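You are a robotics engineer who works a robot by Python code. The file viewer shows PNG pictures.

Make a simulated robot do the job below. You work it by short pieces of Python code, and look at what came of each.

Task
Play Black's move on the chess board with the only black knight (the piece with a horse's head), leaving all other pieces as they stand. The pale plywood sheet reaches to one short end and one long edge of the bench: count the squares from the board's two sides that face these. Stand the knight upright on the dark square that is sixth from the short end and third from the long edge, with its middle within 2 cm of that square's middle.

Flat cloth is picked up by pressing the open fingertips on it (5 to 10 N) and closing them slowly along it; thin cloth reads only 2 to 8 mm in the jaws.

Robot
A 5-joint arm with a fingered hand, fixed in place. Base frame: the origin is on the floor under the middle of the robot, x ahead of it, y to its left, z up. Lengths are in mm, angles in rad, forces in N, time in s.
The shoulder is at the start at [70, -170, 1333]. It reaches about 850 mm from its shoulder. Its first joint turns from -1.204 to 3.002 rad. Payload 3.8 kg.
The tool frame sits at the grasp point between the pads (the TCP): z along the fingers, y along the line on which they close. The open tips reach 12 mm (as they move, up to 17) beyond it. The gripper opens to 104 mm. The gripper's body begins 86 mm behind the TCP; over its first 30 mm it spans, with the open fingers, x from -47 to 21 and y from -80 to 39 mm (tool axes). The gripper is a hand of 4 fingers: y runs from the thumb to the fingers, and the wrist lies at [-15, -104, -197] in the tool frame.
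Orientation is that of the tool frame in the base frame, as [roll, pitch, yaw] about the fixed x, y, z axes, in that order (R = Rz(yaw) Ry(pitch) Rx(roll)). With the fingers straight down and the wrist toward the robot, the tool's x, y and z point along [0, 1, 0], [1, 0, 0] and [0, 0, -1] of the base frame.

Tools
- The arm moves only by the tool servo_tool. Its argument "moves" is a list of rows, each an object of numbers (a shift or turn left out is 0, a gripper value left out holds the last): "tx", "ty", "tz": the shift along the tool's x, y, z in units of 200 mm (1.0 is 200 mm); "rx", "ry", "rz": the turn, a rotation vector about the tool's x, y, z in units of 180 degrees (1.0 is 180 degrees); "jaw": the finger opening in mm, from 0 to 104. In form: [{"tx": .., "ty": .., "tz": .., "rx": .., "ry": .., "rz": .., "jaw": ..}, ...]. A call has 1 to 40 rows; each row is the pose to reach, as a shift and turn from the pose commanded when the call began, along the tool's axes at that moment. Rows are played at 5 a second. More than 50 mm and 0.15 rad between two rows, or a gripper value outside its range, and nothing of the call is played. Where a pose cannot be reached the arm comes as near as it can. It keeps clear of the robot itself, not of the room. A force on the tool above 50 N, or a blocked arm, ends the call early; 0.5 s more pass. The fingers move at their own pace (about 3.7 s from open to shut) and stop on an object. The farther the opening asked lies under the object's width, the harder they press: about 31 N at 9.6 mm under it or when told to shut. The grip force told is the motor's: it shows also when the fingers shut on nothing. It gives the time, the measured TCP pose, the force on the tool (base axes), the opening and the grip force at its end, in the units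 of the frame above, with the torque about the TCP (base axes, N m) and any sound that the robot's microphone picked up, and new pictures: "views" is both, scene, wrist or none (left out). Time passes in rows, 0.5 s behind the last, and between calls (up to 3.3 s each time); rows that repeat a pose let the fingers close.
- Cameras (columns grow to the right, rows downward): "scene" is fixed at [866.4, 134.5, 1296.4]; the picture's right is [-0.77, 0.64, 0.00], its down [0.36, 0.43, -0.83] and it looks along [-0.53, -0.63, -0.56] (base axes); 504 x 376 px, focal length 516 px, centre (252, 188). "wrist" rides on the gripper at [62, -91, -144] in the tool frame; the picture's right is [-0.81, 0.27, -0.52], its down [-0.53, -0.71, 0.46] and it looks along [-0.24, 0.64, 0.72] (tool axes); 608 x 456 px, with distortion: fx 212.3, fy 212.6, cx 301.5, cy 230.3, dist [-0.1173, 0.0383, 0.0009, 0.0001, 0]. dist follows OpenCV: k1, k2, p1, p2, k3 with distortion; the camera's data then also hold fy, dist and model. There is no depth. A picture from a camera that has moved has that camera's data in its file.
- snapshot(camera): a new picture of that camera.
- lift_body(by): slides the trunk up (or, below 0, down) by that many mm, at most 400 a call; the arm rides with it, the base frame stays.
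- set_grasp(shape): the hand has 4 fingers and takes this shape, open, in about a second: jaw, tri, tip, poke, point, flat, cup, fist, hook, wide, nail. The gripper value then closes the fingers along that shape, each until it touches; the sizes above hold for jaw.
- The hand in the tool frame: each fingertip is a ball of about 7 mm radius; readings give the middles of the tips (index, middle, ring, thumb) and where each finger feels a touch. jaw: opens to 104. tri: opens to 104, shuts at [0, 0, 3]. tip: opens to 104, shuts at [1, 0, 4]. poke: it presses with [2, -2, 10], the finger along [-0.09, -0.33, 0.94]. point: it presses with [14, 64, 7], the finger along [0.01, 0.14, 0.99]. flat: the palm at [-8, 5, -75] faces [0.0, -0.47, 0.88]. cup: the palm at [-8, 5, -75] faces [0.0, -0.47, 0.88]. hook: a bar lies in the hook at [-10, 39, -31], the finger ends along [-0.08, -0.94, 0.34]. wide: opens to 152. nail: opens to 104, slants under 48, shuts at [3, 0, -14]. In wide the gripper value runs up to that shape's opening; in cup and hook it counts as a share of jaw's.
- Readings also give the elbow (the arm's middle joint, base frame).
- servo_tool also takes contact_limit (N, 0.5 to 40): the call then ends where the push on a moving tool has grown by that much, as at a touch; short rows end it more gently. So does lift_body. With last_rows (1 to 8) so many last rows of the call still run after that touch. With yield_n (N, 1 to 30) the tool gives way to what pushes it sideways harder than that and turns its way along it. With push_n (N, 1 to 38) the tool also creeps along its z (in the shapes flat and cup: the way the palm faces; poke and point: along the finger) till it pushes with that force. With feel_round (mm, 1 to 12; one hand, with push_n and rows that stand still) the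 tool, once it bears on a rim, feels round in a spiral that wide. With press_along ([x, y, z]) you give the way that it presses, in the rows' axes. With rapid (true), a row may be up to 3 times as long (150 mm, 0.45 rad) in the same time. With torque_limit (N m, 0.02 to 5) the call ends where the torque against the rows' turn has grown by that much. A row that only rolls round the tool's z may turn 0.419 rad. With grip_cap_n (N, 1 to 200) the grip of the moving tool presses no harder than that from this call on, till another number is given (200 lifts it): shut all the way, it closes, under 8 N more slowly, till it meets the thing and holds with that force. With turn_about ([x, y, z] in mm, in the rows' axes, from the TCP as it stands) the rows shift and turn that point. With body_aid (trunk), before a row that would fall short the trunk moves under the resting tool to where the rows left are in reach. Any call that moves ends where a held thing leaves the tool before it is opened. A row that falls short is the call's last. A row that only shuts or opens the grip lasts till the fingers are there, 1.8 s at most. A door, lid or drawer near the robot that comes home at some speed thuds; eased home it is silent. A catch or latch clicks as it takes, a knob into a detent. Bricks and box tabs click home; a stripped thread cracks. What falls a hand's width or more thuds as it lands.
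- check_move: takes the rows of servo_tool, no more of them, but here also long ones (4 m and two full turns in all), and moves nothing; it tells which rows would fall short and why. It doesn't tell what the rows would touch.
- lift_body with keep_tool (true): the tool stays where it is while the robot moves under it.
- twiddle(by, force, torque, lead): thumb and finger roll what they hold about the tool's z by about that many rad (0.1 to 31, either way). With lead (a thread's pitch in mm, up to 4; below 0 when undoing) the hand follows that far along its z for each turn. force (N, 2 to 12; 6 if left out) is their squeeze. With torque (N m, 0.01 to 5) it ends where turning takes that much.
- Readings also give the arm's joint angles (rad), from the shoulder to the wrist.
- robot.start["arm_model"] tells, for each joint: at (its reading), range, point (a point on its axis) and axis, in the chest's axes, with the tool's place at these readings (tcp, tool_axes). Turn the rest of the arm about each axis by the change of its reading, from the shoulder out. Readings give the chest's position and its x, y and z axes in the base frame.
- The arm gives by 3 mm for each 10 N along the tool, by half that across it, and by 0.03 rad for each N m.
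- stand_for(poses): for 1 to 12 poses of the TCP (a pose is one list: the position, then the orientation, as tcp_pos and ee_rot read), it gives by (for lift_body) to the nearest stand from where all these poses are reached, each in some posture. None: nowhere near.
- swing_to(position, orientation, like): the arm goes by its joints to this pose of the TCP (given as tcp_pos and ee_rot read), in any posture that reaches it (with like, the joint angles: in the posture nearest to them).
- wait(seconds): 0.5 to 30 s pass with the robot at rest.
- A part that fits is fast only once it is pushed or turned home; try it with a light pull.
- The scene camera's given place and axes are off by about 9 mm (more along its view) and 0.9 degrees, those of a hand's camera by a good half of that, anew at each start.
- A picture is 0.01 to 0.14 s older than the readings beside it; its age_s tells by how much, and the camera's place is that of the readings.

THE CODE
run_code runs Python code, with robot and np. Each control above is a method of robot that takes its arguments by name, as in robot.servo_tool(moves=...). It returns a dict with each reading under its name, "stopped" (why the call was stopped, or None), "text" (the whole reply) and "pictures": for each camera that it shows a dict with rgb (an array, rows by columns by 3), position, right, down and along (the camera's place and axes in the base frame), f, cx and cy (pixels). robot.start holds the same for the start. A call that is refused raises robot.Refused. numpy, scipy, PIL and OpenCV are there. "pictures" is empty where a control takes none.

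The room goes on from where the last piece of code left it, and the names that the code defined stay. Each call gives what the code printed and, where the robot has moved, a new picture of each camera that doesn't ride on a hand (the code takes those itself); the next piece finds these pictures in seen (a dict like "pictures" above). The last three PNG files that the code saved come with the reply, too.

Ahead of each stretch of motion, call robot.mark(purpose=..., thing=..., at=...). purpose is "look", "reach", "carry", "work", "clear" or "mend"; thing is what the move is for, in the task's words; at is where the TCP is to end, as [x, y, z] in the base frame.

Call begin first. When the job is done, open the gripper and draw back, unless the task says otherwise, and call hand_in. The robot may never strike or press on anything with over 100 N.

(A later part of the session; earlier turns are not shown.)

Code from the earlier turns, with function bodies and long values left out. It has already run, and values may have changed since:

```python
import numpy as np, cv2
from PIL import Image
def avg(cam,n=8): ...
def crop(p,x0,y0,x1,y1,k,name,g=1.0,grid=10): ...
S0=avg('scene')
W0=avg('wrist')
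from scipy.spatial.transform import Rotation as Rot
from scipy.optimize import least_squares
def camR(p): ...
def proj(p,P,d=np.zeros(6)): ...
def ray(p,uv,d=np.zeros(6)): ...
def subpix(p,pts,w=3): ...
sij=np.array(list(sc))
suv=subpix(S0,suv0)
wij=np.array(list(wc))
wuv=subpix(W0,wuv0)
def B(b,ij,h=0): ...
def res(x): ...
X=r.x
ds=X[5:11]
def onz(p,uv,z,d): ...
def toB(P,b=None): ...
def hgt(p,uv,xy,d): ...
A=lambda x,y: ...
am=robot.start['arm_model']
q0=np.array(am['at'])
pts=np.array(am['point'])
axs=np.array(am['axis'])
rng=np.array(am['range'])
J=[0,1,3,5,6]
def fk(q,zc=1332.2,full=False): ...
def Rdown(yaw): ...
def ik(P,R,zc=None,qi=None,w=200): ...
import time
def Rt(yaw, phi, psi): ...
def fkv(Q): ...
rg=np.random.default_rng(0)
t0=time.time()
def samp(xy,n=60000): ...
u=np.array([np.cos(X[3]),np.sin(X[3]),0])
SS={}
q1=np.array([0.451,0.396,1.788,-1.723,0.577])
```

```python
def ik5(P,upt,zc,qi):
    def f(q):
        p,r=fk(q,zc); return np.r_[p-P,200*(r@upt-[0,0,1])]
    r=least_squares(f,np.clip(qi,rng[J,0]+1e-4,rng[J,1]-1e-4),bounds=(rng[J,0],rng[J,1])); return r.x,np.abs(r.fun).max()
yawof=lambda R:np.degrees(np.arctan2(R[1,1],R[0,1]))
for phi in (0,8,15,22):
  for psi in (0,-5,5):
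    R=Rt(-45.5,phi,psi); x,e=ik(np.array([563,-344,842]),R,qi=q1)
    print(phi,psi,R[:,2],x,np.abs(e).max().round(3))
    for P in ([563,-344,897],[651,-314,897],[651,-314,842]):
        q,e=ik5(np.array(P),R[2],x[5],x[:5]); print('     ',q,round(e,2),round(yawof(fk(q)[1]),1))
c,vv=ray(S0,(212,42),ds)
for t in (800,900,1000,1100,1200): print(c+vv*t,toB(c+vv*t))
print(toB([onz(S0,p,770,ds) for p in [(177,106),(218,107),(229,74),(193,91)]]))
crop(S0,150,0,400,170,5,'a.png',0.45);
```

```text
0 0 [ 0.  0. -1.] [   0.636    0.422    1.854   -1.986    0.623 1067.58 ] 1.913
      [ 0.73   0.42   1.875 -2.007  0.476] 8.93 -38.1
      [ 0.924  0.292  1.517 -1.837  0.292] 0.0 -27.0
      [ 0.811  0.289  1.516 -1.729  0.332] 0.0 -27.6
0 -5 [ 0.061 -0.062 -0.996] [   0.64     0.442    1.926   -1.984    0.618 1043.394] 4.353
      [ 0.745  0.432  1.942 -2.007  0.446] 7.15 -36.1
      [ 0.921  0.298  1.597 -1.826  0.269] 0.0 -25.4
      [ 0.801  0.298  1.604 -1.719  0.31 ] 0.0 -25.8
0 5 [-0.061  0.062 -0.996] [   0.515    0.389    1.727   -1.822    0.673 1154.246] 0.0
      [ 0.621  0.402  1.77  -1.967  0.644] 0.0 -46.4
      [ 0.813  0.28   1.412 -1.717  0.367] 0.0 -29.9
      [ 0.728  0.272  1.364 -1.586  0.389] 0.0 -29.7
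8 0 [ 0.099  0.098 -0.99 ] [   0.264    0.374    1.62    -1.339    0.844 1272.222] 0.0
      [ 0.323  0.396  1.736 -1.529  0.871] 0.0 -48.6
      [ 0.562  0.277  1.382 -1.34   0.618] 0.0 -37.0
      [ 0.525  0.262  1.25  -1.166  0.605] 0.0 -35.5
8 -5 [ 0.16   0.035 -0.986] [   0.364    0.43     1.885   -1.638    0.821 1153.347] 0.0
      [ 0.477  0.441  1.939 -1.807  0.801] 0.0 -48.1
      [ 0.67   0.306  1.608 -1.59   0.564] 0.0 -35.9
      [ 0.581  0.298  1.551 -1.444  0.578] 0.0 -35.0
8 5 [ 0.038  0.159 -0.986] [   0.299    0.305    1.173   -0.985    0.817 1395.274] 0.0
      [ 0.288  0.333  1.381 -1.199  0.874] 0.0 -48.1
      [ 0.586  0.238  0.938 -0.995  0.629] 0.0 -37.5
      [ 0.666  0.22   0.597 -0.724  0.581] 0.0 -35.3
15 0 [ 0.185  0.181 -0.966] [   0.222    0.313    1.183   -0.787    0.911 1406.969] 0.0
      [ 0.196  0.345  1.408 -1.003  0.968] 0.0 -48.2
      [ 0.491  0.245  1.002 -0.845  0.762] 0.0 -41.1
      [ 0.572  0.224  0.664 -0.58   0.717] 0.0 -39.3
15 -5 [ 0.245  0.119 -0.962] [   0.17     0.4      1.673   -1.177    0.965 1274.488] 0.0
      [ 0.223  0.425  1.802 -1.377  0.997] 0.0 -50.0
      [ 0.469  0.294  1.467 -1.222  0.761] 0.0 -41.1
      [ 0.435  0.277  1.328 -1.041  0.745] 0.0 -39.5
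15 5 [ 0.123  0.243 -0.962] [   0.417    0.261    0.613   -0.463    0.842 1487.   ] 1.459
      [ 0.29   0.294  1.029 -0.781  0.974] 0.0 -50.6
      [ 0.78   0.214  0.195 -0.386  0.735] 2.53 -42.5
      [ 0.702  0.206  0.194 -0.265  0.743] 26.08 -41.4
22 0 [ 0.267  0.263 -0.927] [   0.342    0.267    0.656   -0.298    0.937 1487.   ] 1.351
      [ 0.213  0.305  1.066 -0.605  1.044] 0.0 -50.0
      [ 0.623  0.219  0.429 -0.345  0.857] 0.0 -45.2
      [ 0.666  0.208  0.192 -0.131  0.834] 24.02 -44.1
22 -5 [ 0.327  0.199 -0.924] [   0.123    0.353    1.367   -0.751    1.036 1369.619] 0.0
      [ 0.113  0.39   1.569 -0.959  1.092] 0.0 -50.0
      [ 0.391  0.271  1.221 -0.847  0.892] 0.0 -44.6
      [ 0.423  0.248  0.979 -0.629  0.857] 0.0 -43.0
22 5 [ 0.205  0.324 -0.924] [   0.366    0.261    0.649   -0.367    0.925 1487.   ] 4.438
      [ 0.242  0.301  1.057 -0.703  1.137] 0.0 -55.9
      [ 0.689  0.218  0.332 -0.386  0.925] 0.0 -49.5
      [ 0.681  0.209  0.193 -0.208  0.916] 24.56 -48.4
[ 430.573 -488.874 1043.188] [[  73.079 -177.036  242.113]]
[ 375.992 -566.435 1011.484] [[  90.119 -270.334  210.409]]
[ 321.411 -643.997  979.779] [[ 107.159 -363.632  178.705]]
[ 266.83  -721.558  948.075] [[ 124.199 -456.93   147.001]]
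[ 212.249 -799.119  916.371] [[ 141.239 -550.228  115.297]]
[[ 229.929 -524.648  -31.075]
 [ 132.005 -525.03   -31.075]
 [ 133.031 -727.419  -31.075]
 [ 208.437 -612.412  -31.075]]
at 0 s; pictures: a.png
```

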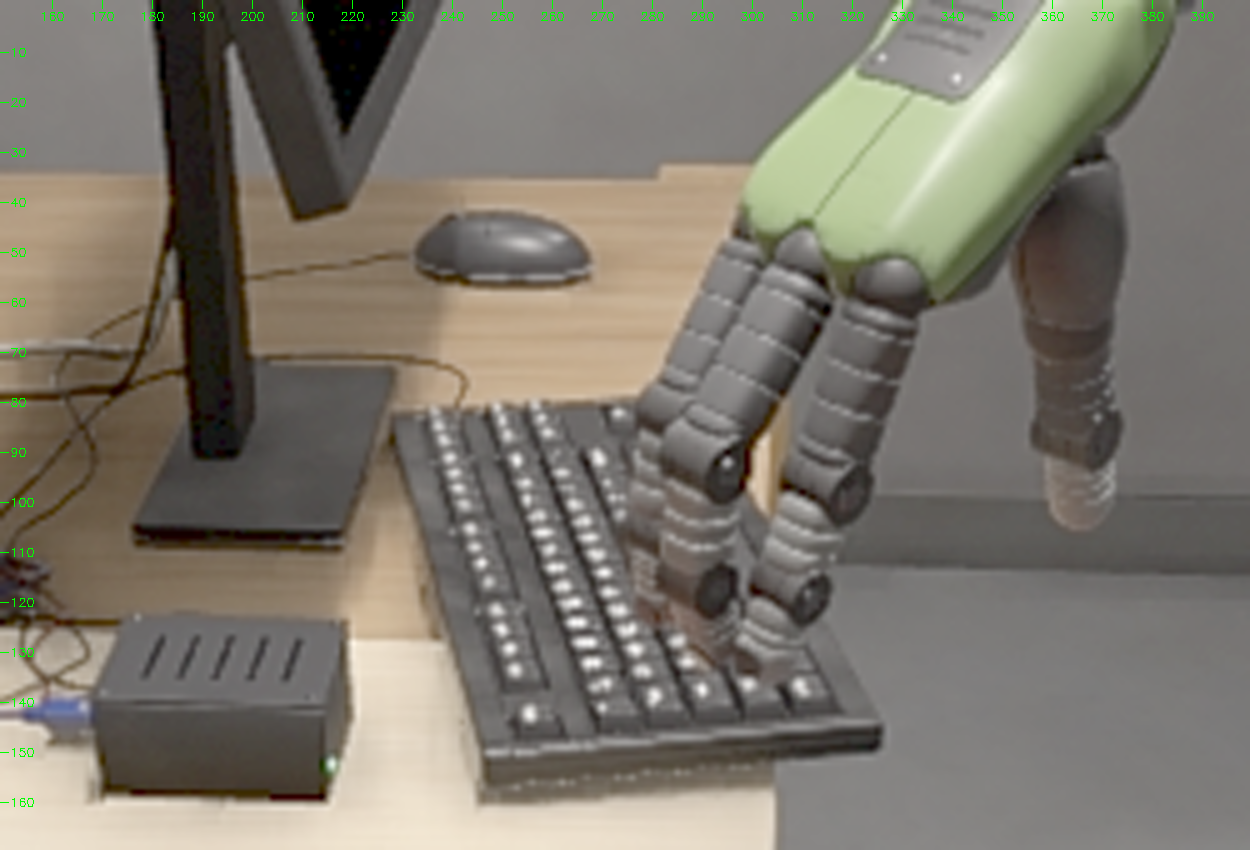

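```python
Rg=Rt(-45.5,11.5,0); xg,e=ik(np.array([563,-344,842]),Rg,qi=q1); print(xg,e)
qh,e=ik5(np.array([563,-344,915]),Rg[2],1332.2,xg[:5]); print(qh,e,yawof(fk(qh)[1]))
N=30
def pres(x):
    Q=np.vstack([q0[J],x.reshape(-1,5),qh]); P,R=fkv(Q)
    dR=Rot.from_matrix(R[1:]@R[:-1].transpose(0,2,1)).as_rotvec()
    return np.r_[120*np.diff(Q,axis=0).ravel(),np.diff(P,axis=0).ravel(),150*dR.ravel(),np.minimum(P[:,2]+1332.2-915,0)]
Qi=np.linspace(q0[J],qh,N+1)[1:-1]
r=least_squares(pres,Qi.ravel(),bounds=(np.tile(rng[J,0]+.08,N-1),np.tile(rng[J,1]-.08,N-1)))
Qp=np.vstack([q0[J],r.x.reshape(-1,5),qh])
for q in Qp[::2]:
    P,R,ps=fk(q,full=True); print(q,P.round(),R[:,2],round(yawof(R)),ps[2].round(),ps[3].round())
def rows(P0,R0,poses,jaws=None):
    out=[]
    for k,(P,R) in enumerate(poses):
        t=R0.T@(P-P0)/200; w=Rot.from_matrix(R0.T@R).as_rotvec()/np.pi
        d=dict(zip(['tx','ty','tz','rx','ry','rz'],map(float,np.r_[t,w])))
        if jaws is not None: d['jaw']=float(jaws[k])
        out.append(d)
    return out
Pc,Rc=fk(q0[J])
mv=rows(Pc,Rc,[fk(q) for q in Qp[1:]])
print(robot.check_move(moves=mv)['text'])
```

```text
[   0.215    0.347    1.438   -1.075    0.889 1339.961] [-0.  0.  0. -0. -0.  0.]
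[ 0.256  0.386  1.665 -1.368  0.952] 1.4562924022243351e-05 -50.20842907005745
[-0.926  2.455  2.346 -0.775  2.455] [ 427. -257. 1008.] [-0. -0. -1.] 0 [ 298. -384. 1467.] [ 322. -272. 1206.]
[-0.882  2.278  2.345 -0.764  2.345] [ 425. -274. 1012.] [ 0.038  0.046 -0.998] -3 [ 259. -427. 1450.] [ 312. -293. 1204.]
[-0.834  2.097  2.34  -0.757  2.232] [ 424. -289. 1013.] [ 0.088  0.089 -0.992] -6 [ 216. -463. 1425.] [ 301. -311. 1199.]
[-0.783  1.913  2.331 -0.755  2.115] [ 424. -302. 1014.] [ 0.148  0.125 -0.981] -9 [ 171. -489. 1392.] [ 290. -325. 1192.]
[-0.727  1.728  2.318 -0.758  1.997] [ 425. -314. 1012.] [ 0.214  0.151 -0.965] -13 [ 127. -505. 1352.] [ 280. -336. 1181.]
[-0.666  1.544  2.301 -0.769  1.877] [ 428. -325. 1008.] [ 0.281  0.165 -0.945] -17 [  88. -509. 1307.] [ 272. -342. 1168.]
[-0.598  1.363  2.279 -0.789  1.756] [ 433. -333. 1003.] [ 0.344  0.167 -0.924] -22 [  55. -502. 1258.] [ 268. -343. 1153.]
[-0.524  1.189  2.251 -0.821  1.636] [ 441. -340.  996.] [ 0.397  0.156 -0.904] -26 [  32. -484. 1208.] [ 268. -340. 1139.]
[-0.442  1.026  2.217 -0.864  1.519] [ 451. -345.  988.] [ 0.434  0.138 -0.89 ] -31 [  21. -460. 1161.] [ 275. -334. 1125.]
[-0.353  0.879  2.174 -0.921  1.409] [ 464. -348.  978.] [ 0.45   0.115 -0.886] -36 [  23. -431. 1119.] [ 288. -326. 1114.]
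[-0.259  0.752  2.122 -0.989  1.307] [ 478. -350.  967.] [ 0.443  0.096 -0.891] -40 [  35. -401. 1085.] [ 307. -317. 1106.]
[-0.16   0.645  2.058 -1.065  1.215] [ 495. -350.  956.] [ 0.416  0.083 -0.906] -43 [  56. -374. 1060.] [ 330. -309. 1102.]
[-0.059  0.558  1.982 -1.144  1.135] [ 512. -350.  944.] [ 0.37   0.08  -0.926] -45 [  83. -349. 1043.] [ 358. -304. 1100.]
[ 0.044  0.488  1.892 -1.224  1.065] [ 530. -348.  934.] [ 0.308  0.086 -0.947] -47 [ 113. -329. 1034.] [ 388. -300. 1101.]
[ 0.149  0.432  1.787 -1.3    1.004] [ 547. -346.  924.] [ 0.235  0.103 -0.966] -49 [ 145. -311. 1032.] [ 421. -298. 1103.]
[ 0.256  0.386  1.665 -1.368  0.952] [ 563. -344.  915.] [ 0.153  0.128 -0.98 ] -50 [ 178. -297. 1036.] [ 455. -298. 1105.]
every row is in reach
fingertips at the last pose, as now bent (base frame): [[605.0, -385.0, 914.0], [593.0, -396.0, 909.0], [580.0, -407.0, 910.0], [526.0, -299.0, 913.0]]
at 0 s; pictures: scene
```

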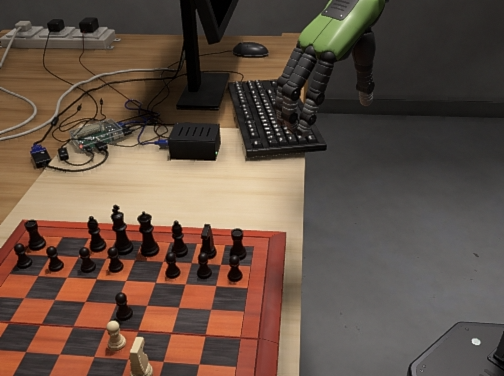

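```python
from scipy.interpolate import CubicSpline
qh,e=ik5(np.array([563,-344,892]),Rg[2],1332.2,xg[:5])
r=least_squares(pres,Qp[1:-1].ravel(),bounds=(np.tile(rng[J,0]+.08,N-1),np.tile(rng[J,1]-.08,N-1)))
Qp=np.vstack([q0[J],r.x.reshape(-1,5),qh]); sp=CubicSpline(np.linspace(0,1,N+1),Qp)
def ease(n,a=3):
    w=np.minimum(np.minimum(np.arange(1,n+1),np.arange(n,0,-1))/(a+1),1); return np.cumsum(w)/w.sum()
ss=ease(28)
poses=[fk(q) for q in sp(ss)]
mv=rows(Pc,Rc,poses,np.maximum(104-np.arange(1,29)*4,28))
ck=robot.check_move(moves=mv)['text']; print(ck); print(np.array([p for p,_ in poses[-8:]]))
assert ck.startswith('every row')
robot.mark(purpose='reach',thing='the black knight',at=[563,-344,892])
r1=robot.set_grasp(shape='tip'); print(r1['text'])
r2=robot.servo_tool(moves=mv); print(r2['text'])
Pc,Rc=poses[-1]; print(Pc,Rot.from_matrix(Rc).as_euler('xyz'),qh)
S1=avg('scene'); W1=avg('wrist')
crop(S1,130,130,290,300,7,'a.png',0.55)
crop(W1,150,80,450,400,4,'b.png',0.6,20);
```

```text
every row is in reach
fingertips at the last pose, as now bent (base frame): [[606.0, -384.0, 891.0], [594.0, -395.0, 886.0], [581.0, -407.0, 887.0], [525.0, -300.0, 890.0]]
[[ 507.667 -350.406  939.243]
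 [ 518.255 -349.759  932.064]
 [ 528.862 -348.883  925.082]
 [ 539.381 -347.81   918.343]
 [ 549.705 -346.553  911.835]
 [ 556.976 -345.452  905.109]
 [ 561.206 -344.563  897.385]
 [ 563.    -344.     892.   ]]
t: 0.9
tcp_pos: [426.4, -257.3, 1008.4]
ee_rot: [3.14, 0.002, 1.572]
wrist_force: [0.0, 0.6, -0.4]
torque: [0.0, 0.01, -0.01]
width: 102.9
gripper_force: 0.1
shape: tip
fingertips: [[1.1, 57.9, 3.8], [-8.7, -3.9, -41.7], [-24.4, -6.2, -49.6], [0.1, -59.0, 1.9]]
joint angles: [-0.925, 2.456, 0.0, 2.346, 0.0, -0.775, 2.456]
elbow: [297.6, -384.5, 1466.7]
trunk travel left (down, up): [-785.0, 155.0]
chest position: [-0.4, 0.6, 1332.2]
chest axes: [[1.0, 0.0001, 0.0], [-0.0001, 1.0, 0.0002], [0.0, -0.0002, 1.0]]
t: 7.0
tcp_pos: [563.7, -344.8, 892.4]
ee_rot: [3.141, -0.204, 0.717]
wrist_force: [-0.4, -1.2, 0.4]
torque: [-0.01, -0.02, -0.01]
width: 30.0
gripper_force: 0.1
shape: tip
fingertips: [[1.0, 20.1, 3.8], [-9.2, -4.2, -47.2], [-24.8, -6.3, -56.6], [-0.9, -21.6, 2.6]]
joint angles: [0.236, 0.375, 0.0, 1.609, 0.0, -1.283, 0.939]
elbow: [173.1, -291.7, 1034.3]
joints allow a turn about the tool's z of: [0.0, 0.0]
trunk travel left (down, up): [-785.0, 155.0]
chest position: [-0.4, 0.6, 1332.2]
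chest axes: [[1.0, 0.0, 0.0], [0.0, 1.0, 0.0002], [0.0, -0.0002, 1.0]]
[ 563. -344.  892.] [-3.142 -0.201  0.718] [ 0.238  0.376  1.609 -1.286  0.937]
at 7 s; pictures: scene, a.png, b.png
```

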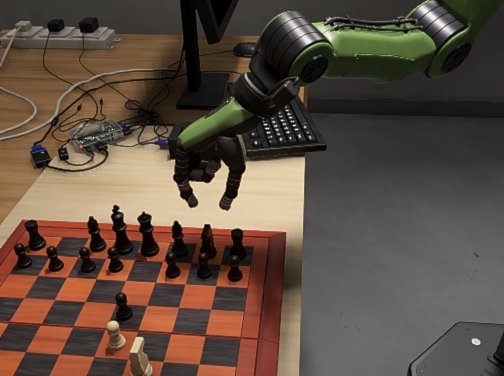

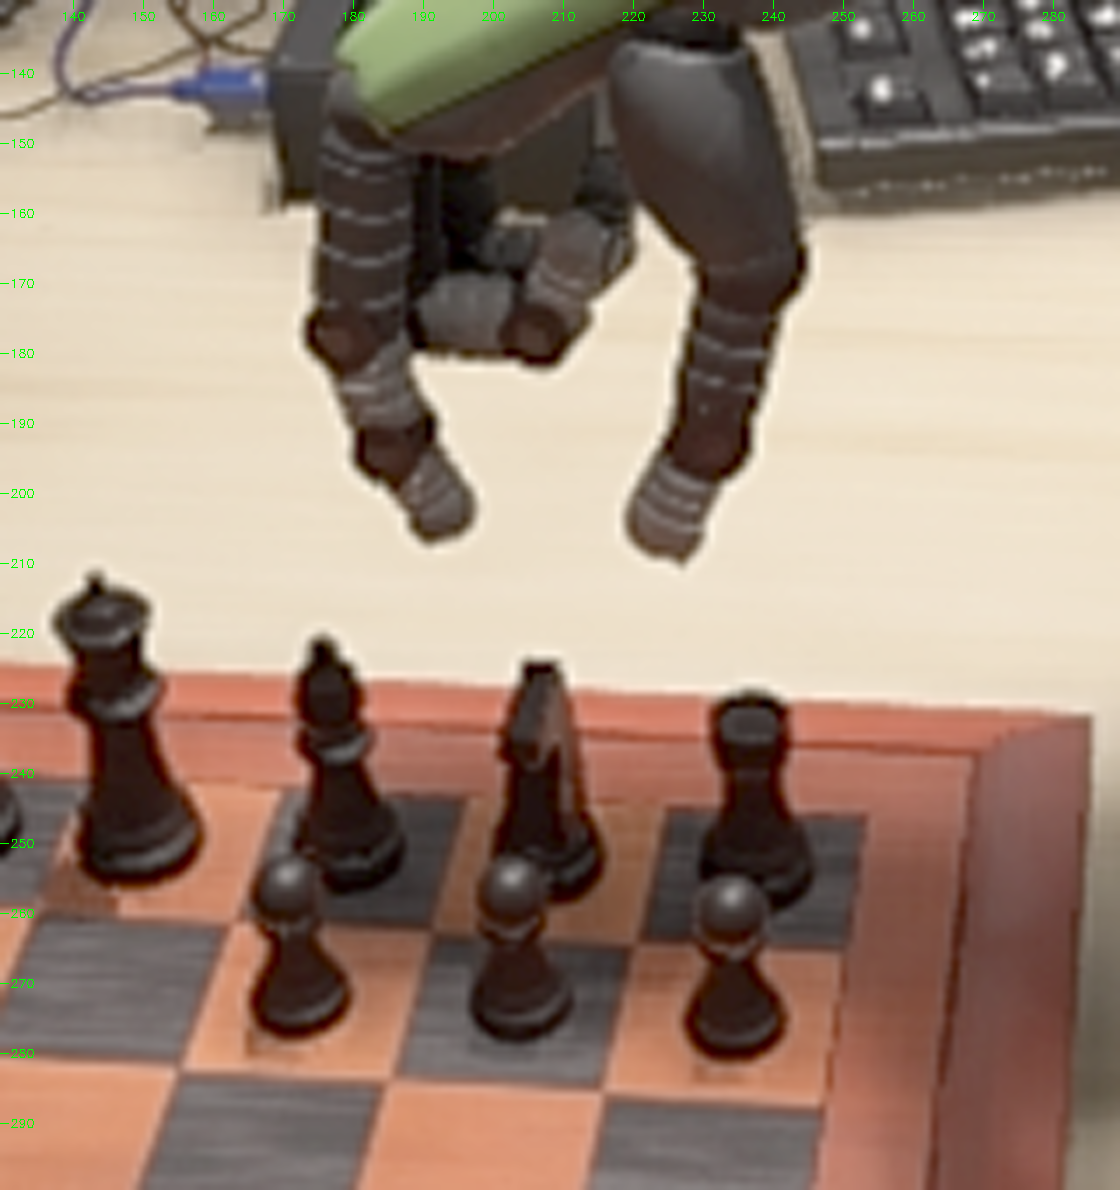

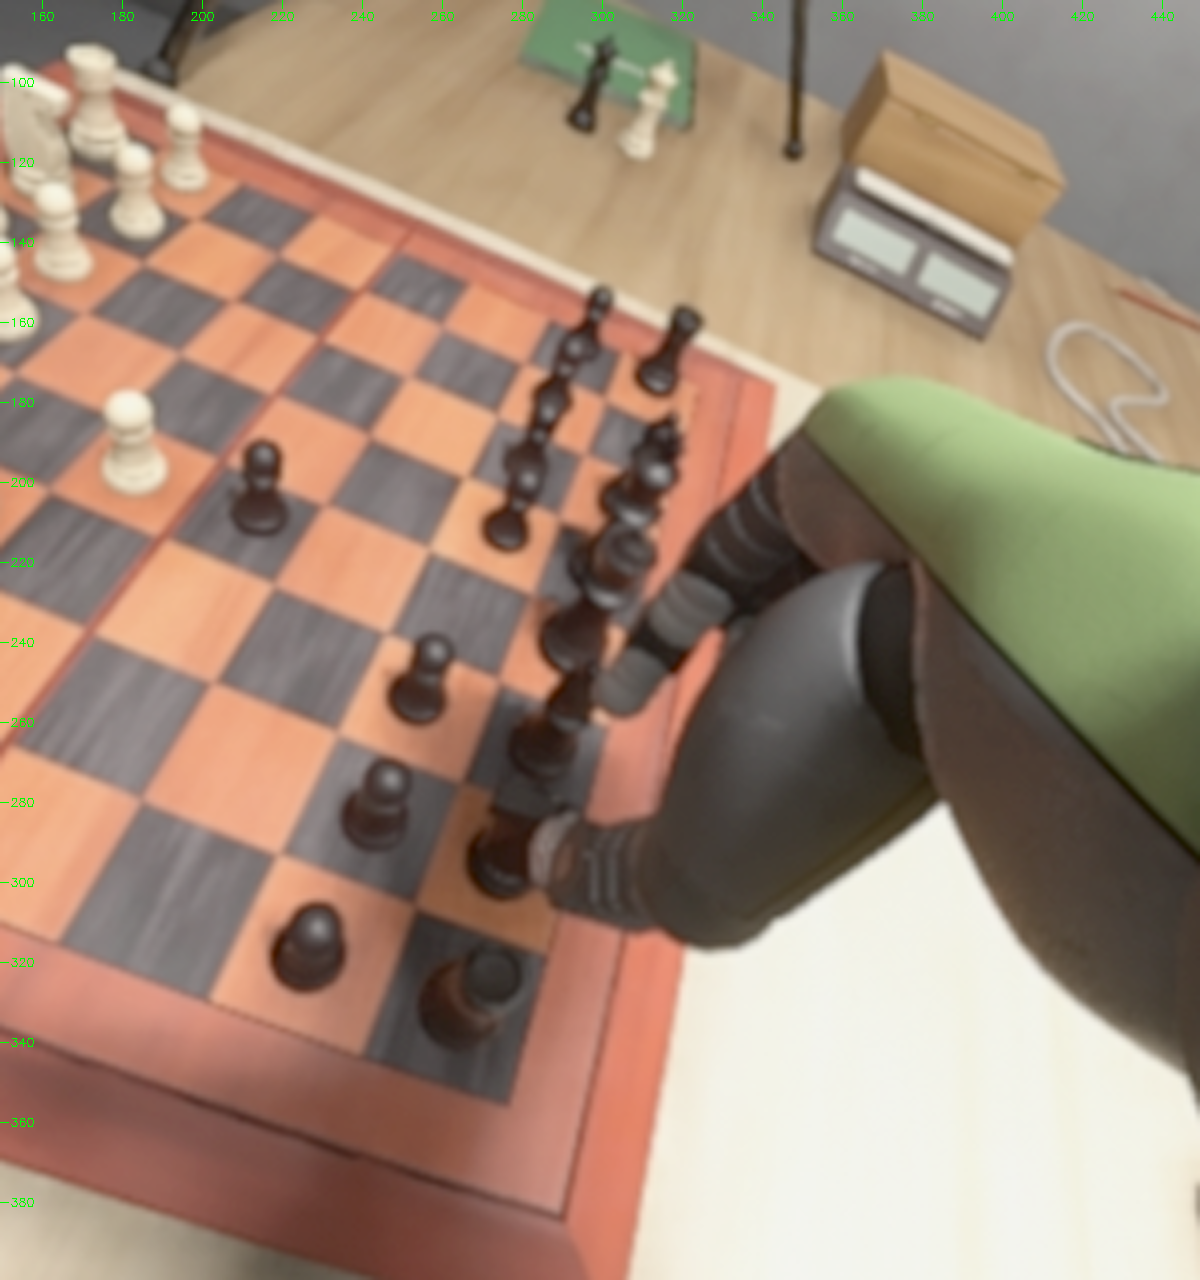

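```python
w1={(1,1):(417,908),(1,2):(277,853),(1,3):(143,801),(2,1):(462,783),(2,2):(337,731),(2,3):(215,682),(3,1):(500,678),(3,2):(388,631),(3,3):(277,586),(4,2):(430,547),(4,3):(328,506),(5,2):(467,474),(5,3):(371,436),(6,2):(497,412),(6,3):(408,378),(7,3):(441,327),(5,5):(180,357),(6,5):(233,302),(7,5):(277,256),(5,6):(87,313),(6,6):(146,264)}
w1ij=np.array(list(w1)); w1uv=subpix(W1,np.array(list(w1.values()))/4-.5+[150,80],4)
keep=[0,2,3,4,5,7,8,11]
def pose(r): return np.array(r['tcp_pos']),Rot.from_euler('xyz',r['ee_rot']).as_matrix()
def tips(r):
    P,R=pose(r); return np.array(r['fingertips'])[[0,3]]@R.T+P
T1=tips(r2)
tw=np.array([(622,688),(562,852)])/4-.5+[150,80]; ts=np.array([(440,511),(664,525)])/7-.5+[130,130]
def Bg(x,ij):
    ij=np.array(ij,float).reshape(-1,2).copy(); ij[:,1]+=(ij[:,1]>4)*x[17]/x[4]; return B(x,ij)
def res(x):
    ds=x[5:11];dw=x[11:17]
    return np.r_[(proj(S1,T1,ds)-ts).ravel()/.8,(proj(W1,T1,dw)-tw).ravel()/1.2,(proj(S0,Bg(x,sij),ds)-suv).ravel()/.25,(proj(W0,Bg(x,wij[keep]),dw)-wuv[keep]).ravel()/.35,(proj(W1,Bg(x,w1ij),dw)-w1uv).ravel()/.3,ds/[4,4,7,.009,.009,.009],dw/[2.5,2.5,4,.005,.005,.005]]
r=least_squares(res,np.r_[X[:17],0],x_scale='jac'); X=r.x; ds=X[5:11]; dw=X[11:17]
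print(X, np.sqrt(np.diag(np.linalg.inv(r.jac.T@r.jac)))); print(r.fun)
for n,base,top in [('knight',(527,432),(515,178)),('rook',(793,443),(785,250)),('bishop',(270,415),(235,140)),('pawn',(490,615),(480,430))]:
    P=onz(S0,A(*base),X[2]+1,ds); T=hgt(S0,A(*top),P,ds); print(n,P,toB(P),toB(T))
P=onz(W1,(503/4-.5+150,864/4-.5+80),X[2]+2,dw); print(P,toB(P)); print(toB(T1),B(X,[2.5,2.5]))
crop(W1,255,255,315,315,16,'a.png',0.45)
crop(S1,190,215,225,265,20,'b.png',0.45,5)
crop(W1,40,80,200,240,6,'c.png',1.3);
```

```text
[ 509.739 -316.713  799.93    -0.792   41.386   -6.102   -2.125    0.839   -0.002   -0.014    0.013    1.851   -4.002   -7.106   -0.006   -0.002
   -0.002   -0.353] [0.493 0.566 1.072 0.003 0.247 2.255 1.687 4.331 0.002 0.003 0.002 0.791 0.791 1.412 0.002 0.002 0.003 0.228]
[-0.184  0.368 -1.902 -0.8   -0.512  0.208  2.781 -0.521  0.132  0.159  0.41   0.602 -0.43   0.33   0.663  0.481 -0.772 -0.117 -0.82   0.038 -1.014
  0.383  0.573 -0.713  0.284  0.065 -0.54  -0.139  0.762 -0.078  1.745 -0.456 -0.7   -0.305 -0.17  -0.176  0.834 -0.1   -0.05   0.064  0.897 -0.258
 -1.095 -0.034 -0.32   0.024  0.133  0.38  -0.222 -0.243  0.367  0.121 -0.537  0.116 -0.735  0.826  1.403  0.718  0.161  0.77  -0.951  0.889  0.13
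  0.357 -0.354 -1.516  0.399 -0.173  0.223  0.028 -0.574  1.896 -0.402  0.937 -0.661  1.002 -1.312 -2.094 -0.363 -0.199 -0.352  1.253  0.416 -0.695
  1.334 -0.705  0.656 -0.74   0.678 -0.541  0.232 -0.588  0.825 -0.355  0.366 -0.346 -0.377  0.297 -0.491 -0.275  0.161 -0.199 -0.641  0.248  0.089
  0.273 -1.525 -0.531  0.12  -0.273 -1.605  1.452  0.74  -1.601 -1.777 -1.241 -0.311 -0.4  ]
knight [ 567.143 -347.844  800.93 ] [[62.478 18.996  1.   ]] [[60.894 18.636 52.648]]
rook [ 536.62  -317.827  800.93 ] [[19.673 18.353  1.   ]] [[19.533 18.331 40.648]]
bishop [ 596.049 -378.404  800.93 ] [[104.533  18.108   1.   ]] [[104.408  18.07   57.116]]
pawn [ 595.904 -317.585  800.93 ] [[61.14  60.722  1.   ]] [[59.98  60.439 38.313]]
[ 567.909 -346.261  801.93 ] [[61.889 20.654  2.   ]]
[[78.065 19.187 88.964]
 [36.314 19.664 89.73 ]] [[ 656.057 -317.692  799.93 ]]
at 7 s; pictures: a.png, b.png, c.png
```

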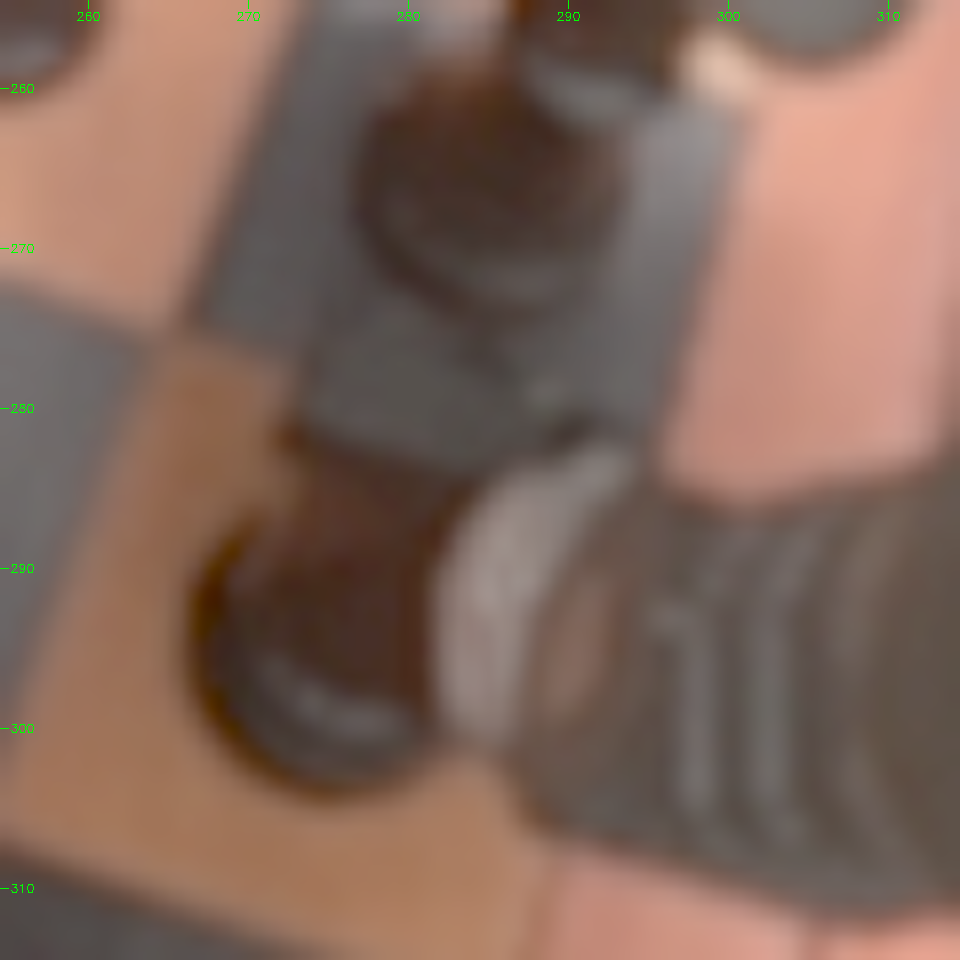

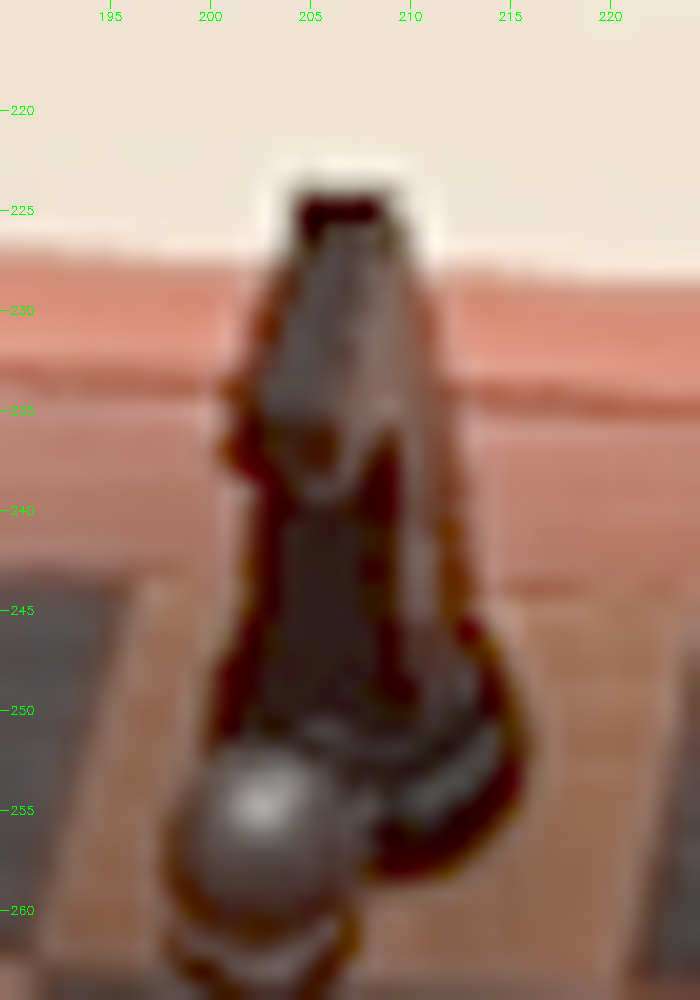

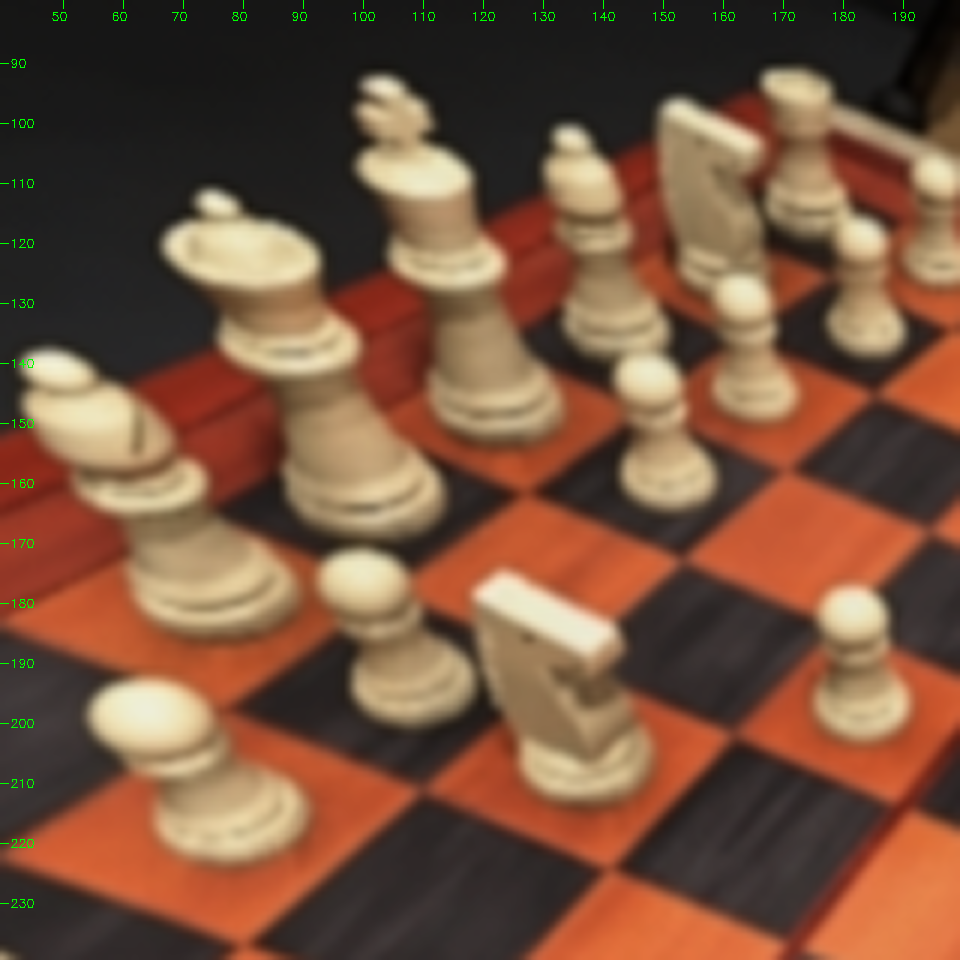

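```python
def tri(a,b):
    M=np.zeros((3,3));y=np.zeros(3)
    for c,v_ in (a,b):
        Pm=np.eye(3)-np.outer(v_,v_);M+=Pm;y+=Pm@c
    return np.linalg.solve(M,y)
C6=lambda x,y:(x/6-.5+40,y/6-.5+80); C5=lambda x,y:(x/5-.5,y/5-.5+195)
for n,a,b in [('ear near',C6(473,593),C5(688,792)),('ear far',C6(505,570),C5(650,790)),('nose near',C6(590,648),C5(718,711)),('nose far',C6(617,625),C5(682,709))]:
    print(n,toB(tri(ray(W1,a,dw),ray(S0,b,ds))))
print('white base',toB(onz(W1,C6(585,762),X[2]+2,dw)))
print('black nose',toB(tri(ray(W1,(272.5,281),dw),ray(S1,(206.3,235.5),ds))))
u=np.array([np.cos(X[3]),np.sin(X[3]),0]); v=np.array([-u[1],u[0],0]); ez=np.array([0,0,1.])
fromB=lambda a,b,h:X[:3]+a*u+b*v+h*ez
def rect(p,d,uu,vc):
    vv,hh=np.meshgrid(np.arange(-25,25,.1),np.arange(60,-10,-.1))
    P=X[:3]+uu*u+(vc+vv.reshape(-1,1))*v+hh.reshape(-1,1)*ez
    m=proj(p,P,d).reshape(*vv.shape,2).astype(np.float32)
    im=cv2.remap(p['rgb'],m[...,0],m[...,1],cv2.INTER_CUBIC); im[::100]=(0,255,0); im[:,50::100]=(0,255,0); return im
s_=X[4]
Image.fromarray(np.hstack([rect(W1,dw,2.5*s_-4.5,5.5*s_),rect(W1,dw,6.5*s_-4.5,7.5*s_),(255*(rect(W1,dw,1.5*s_-4.5,.5*s_)/255)**.5).astype(np.uint8)])).save('a.png')
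```

```text
ear near [[ 99.348 233.792  49.125]]
ear far [[107.381 233.823  48.794]]
nose near [[ 99.373 211.055  47.354]]
nose far [[107.105 211.147  47.09 ]]
white base [[103.047 226.47    2.   ]]
black nose [[59.096 34.1   45.316]]
at 7 s; pictures: a.png
```

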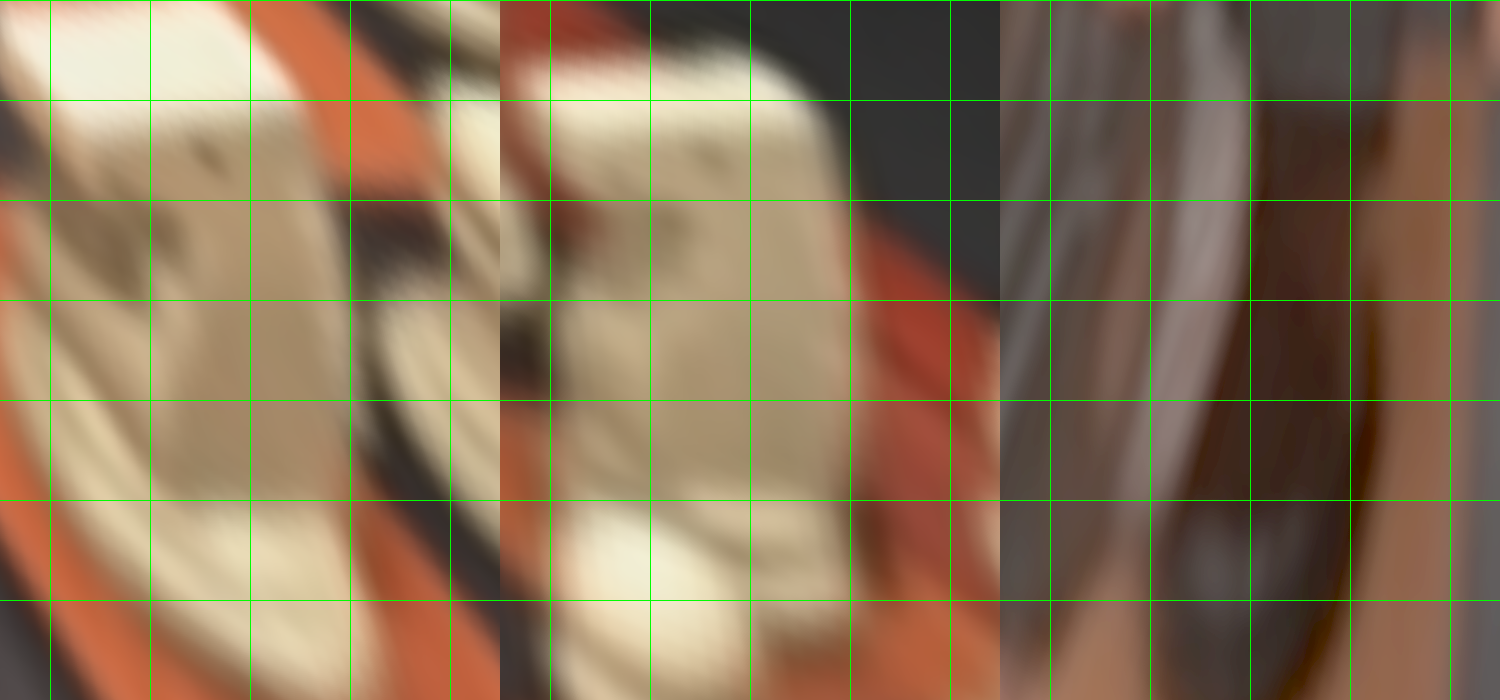

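```python
upt=Rg[2].copy(); ZC=1332.2
Pg=fromB(61.3,19.8,37.5)-Rg@np.array([.3,0,3.3]); print(Pg)
def track(Ps,qi):
    out=[]
    for P in Ps:
        qi,e=ik5(P,upt,ZC,qi); assert e<.1; out.append(fk(qi,ZC))
    return out,qi
ss=ease(10,2)
sxy=np.minimum(ss/.4,1); sxy=sxy*sxy*(3-2*sxy)
Ps=np.c_[Pc[:2]+np.outer(sxy,(Pg-Pc)[:2]),Pc[2]+ss*(Pg-Pc)[2]]
poses,qn=track(Ps,qh); print(yawof(poses[-1][1]))
mv=rows(Pc,Rc,poses,[19]*10)
ck=robot.check_move(moves=mv)['text']; print(ck); assert ck.startswith('every row')
robot.mark(purpose='reach',thing='the black knight',at=Pg.round(1).tolist())
r3=robot.servo_tool(moves=mv,contact_limit=5); print(r3['text'],r3['stopped'])
Pc,Rc=poses[-1]; qc=qn
print(toB(tips(r3)))
S2=avg('scene'); W2=avg('wrist')
crop(S2,150,180,270,300,9,'a.png',0.5)
crop(W2,240,210,360,330,8,'b.png',0.5,20);
```

```text
[ 566.209 -347.108  840.603]
-46.20740263724304
every row is in reach
fingertips at the last pose, as now bent (base frame): [[582.0, -361.0, 837.0], [550.0, -357.0, 885.0], [536.0, -367.0, 891.0], [551.0, -331.0, 838.0]]
t: 9.7
tcp_pos: [565.5, -347.1, 840.5]
ee_rot: [-3.139, -0.203, 0.759]
wrist_force: [0.7, 0.1, -0.6]
torque: [0.01, 0.01, 0.01]
width: 17.9
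gripper_force: 0.0
shape: tip
fingertips: [[0.3, 16.3, 4.1], [-9.2, -4.2, -47.2], [-24.7, -6.3, -54.8], [-0.4, -16.9, 2.8]]
joint angles: [0.229, 0.351, 0.0, 1.44, 0.0, -1.094, 0.899]
elbow: [171.9, -285.9, 1028.0]
joints allow a turn about the tool's z of: [0.0, 0.0]
trunk travel left (down, up): [-785.0, 155.0]
chest position: [-0.3, 0.6, 1332.2]
chest axes: [[1.0, 0.0, -0.0001], [0.0, 1.0, 0.0002], [0.0001, -0.0002, 1.0]] None
[[77.103 19.157 36.574]
 [43.894 18.846 37.79 ]]
at 10 s; pictures: scene, a.png, b.png
```

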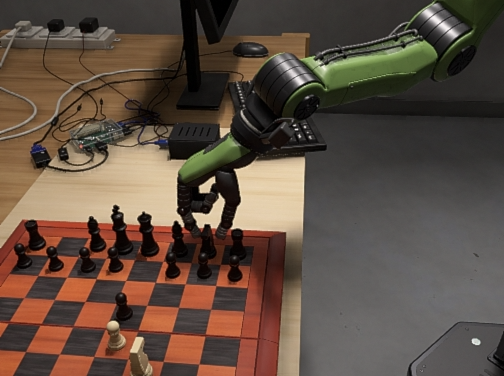

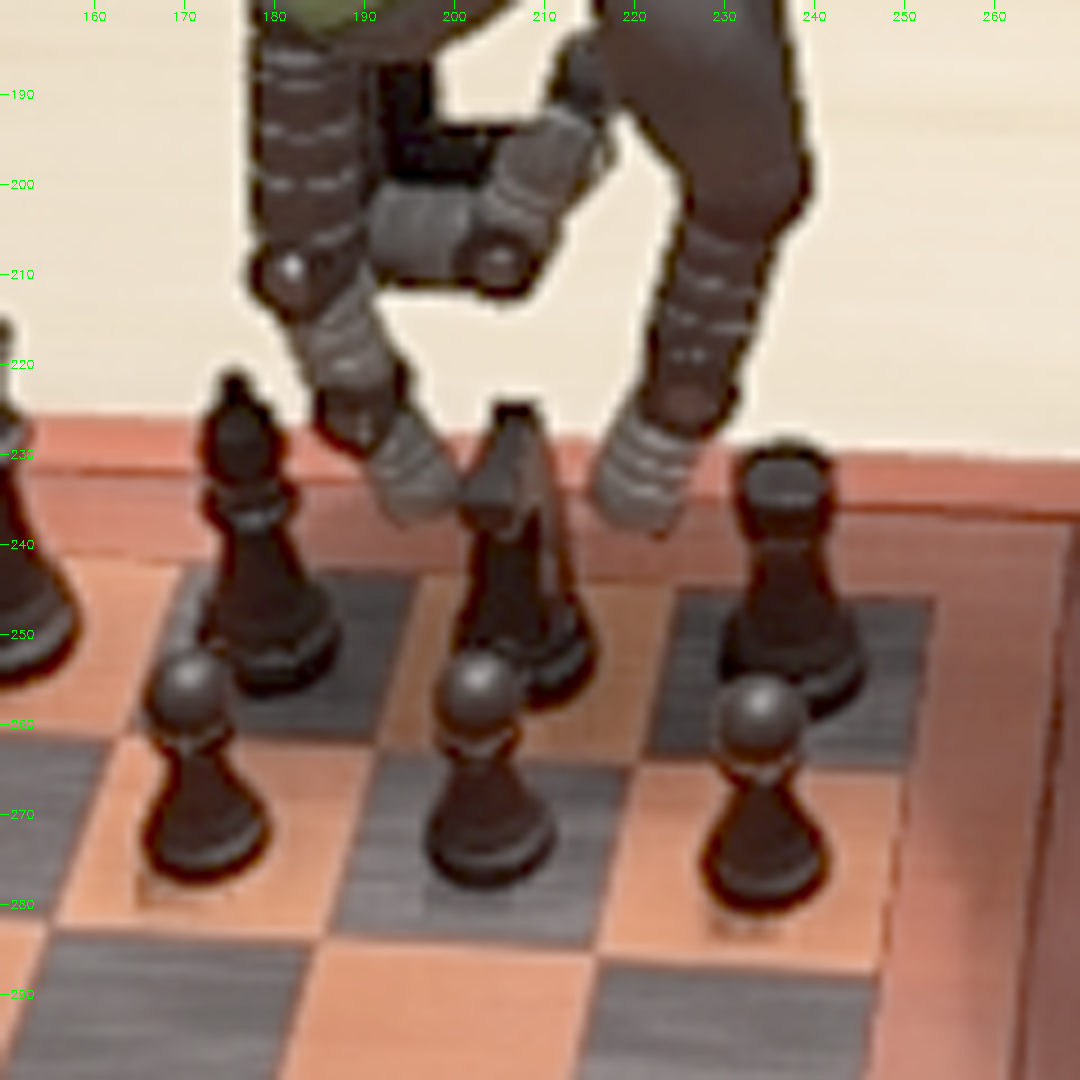

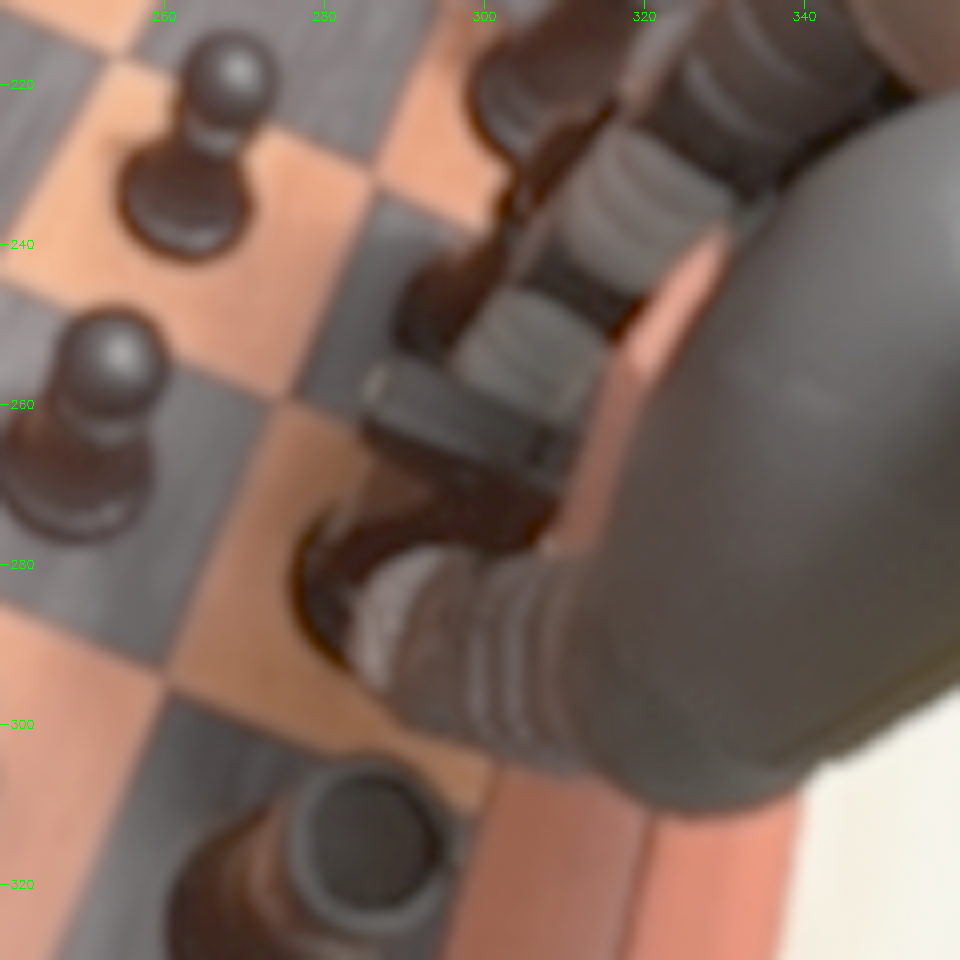

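```python
robot.mark(purpose='reach',thing='the black knight',at=Pg.round(1).tolist())
r4=robot.servo_tool(moves=[{'jaw':0}],grip_cap_n=7); print(r4['text'])
S3=avg('scene'); W3=avg('wrist')
crop(S3,150,180,270,300,9,'a.png',0.5)
crop(W3,240,210,360,330,8,'b.png',0.5,20);
```

```text
t: 11.0
tcp_pos: [565.5, -347.1, 840.7]
ee_rot: [-3.139, -0.203, 0.759]
wrist_force: [-0.1, 0.5, 0.0]
mean force: [-0.01, -0.15, 0.09]
torque: [-0.02, 0.0, 0.02]
width: 9.1
gripper_force: 6.9
shape: tip
fingertips: [[-0.1, 9.7, 3.5], [-9.1, -2.7, -52.0], [-25.2, -6.8, -60.2], [0.0, -12.0, 1.7]]
touch: [[1.3, 5.3, 4.1], -, -, [0.0, -5.8, 2.7]]
joint angles: [0.229, 0.351, 0.0, 1.442, 0.0, -1.096, 0.899]
elbow: [171.9, -285.9, 1028.0]
joints allow a turn about the tool's z of: [0.0, 0.0]
trunk travel left (down, up): [-785.0, 155.0]
chest position: [-0.4, 0.6, 1332.2]
chest axes: [[1.0, 0.0, 0.0], [0.0, 1.0, 0.0002], [0.0, -0.0002, 1.0]]
at 11 s; pictures: scene, a.png, b.png
```

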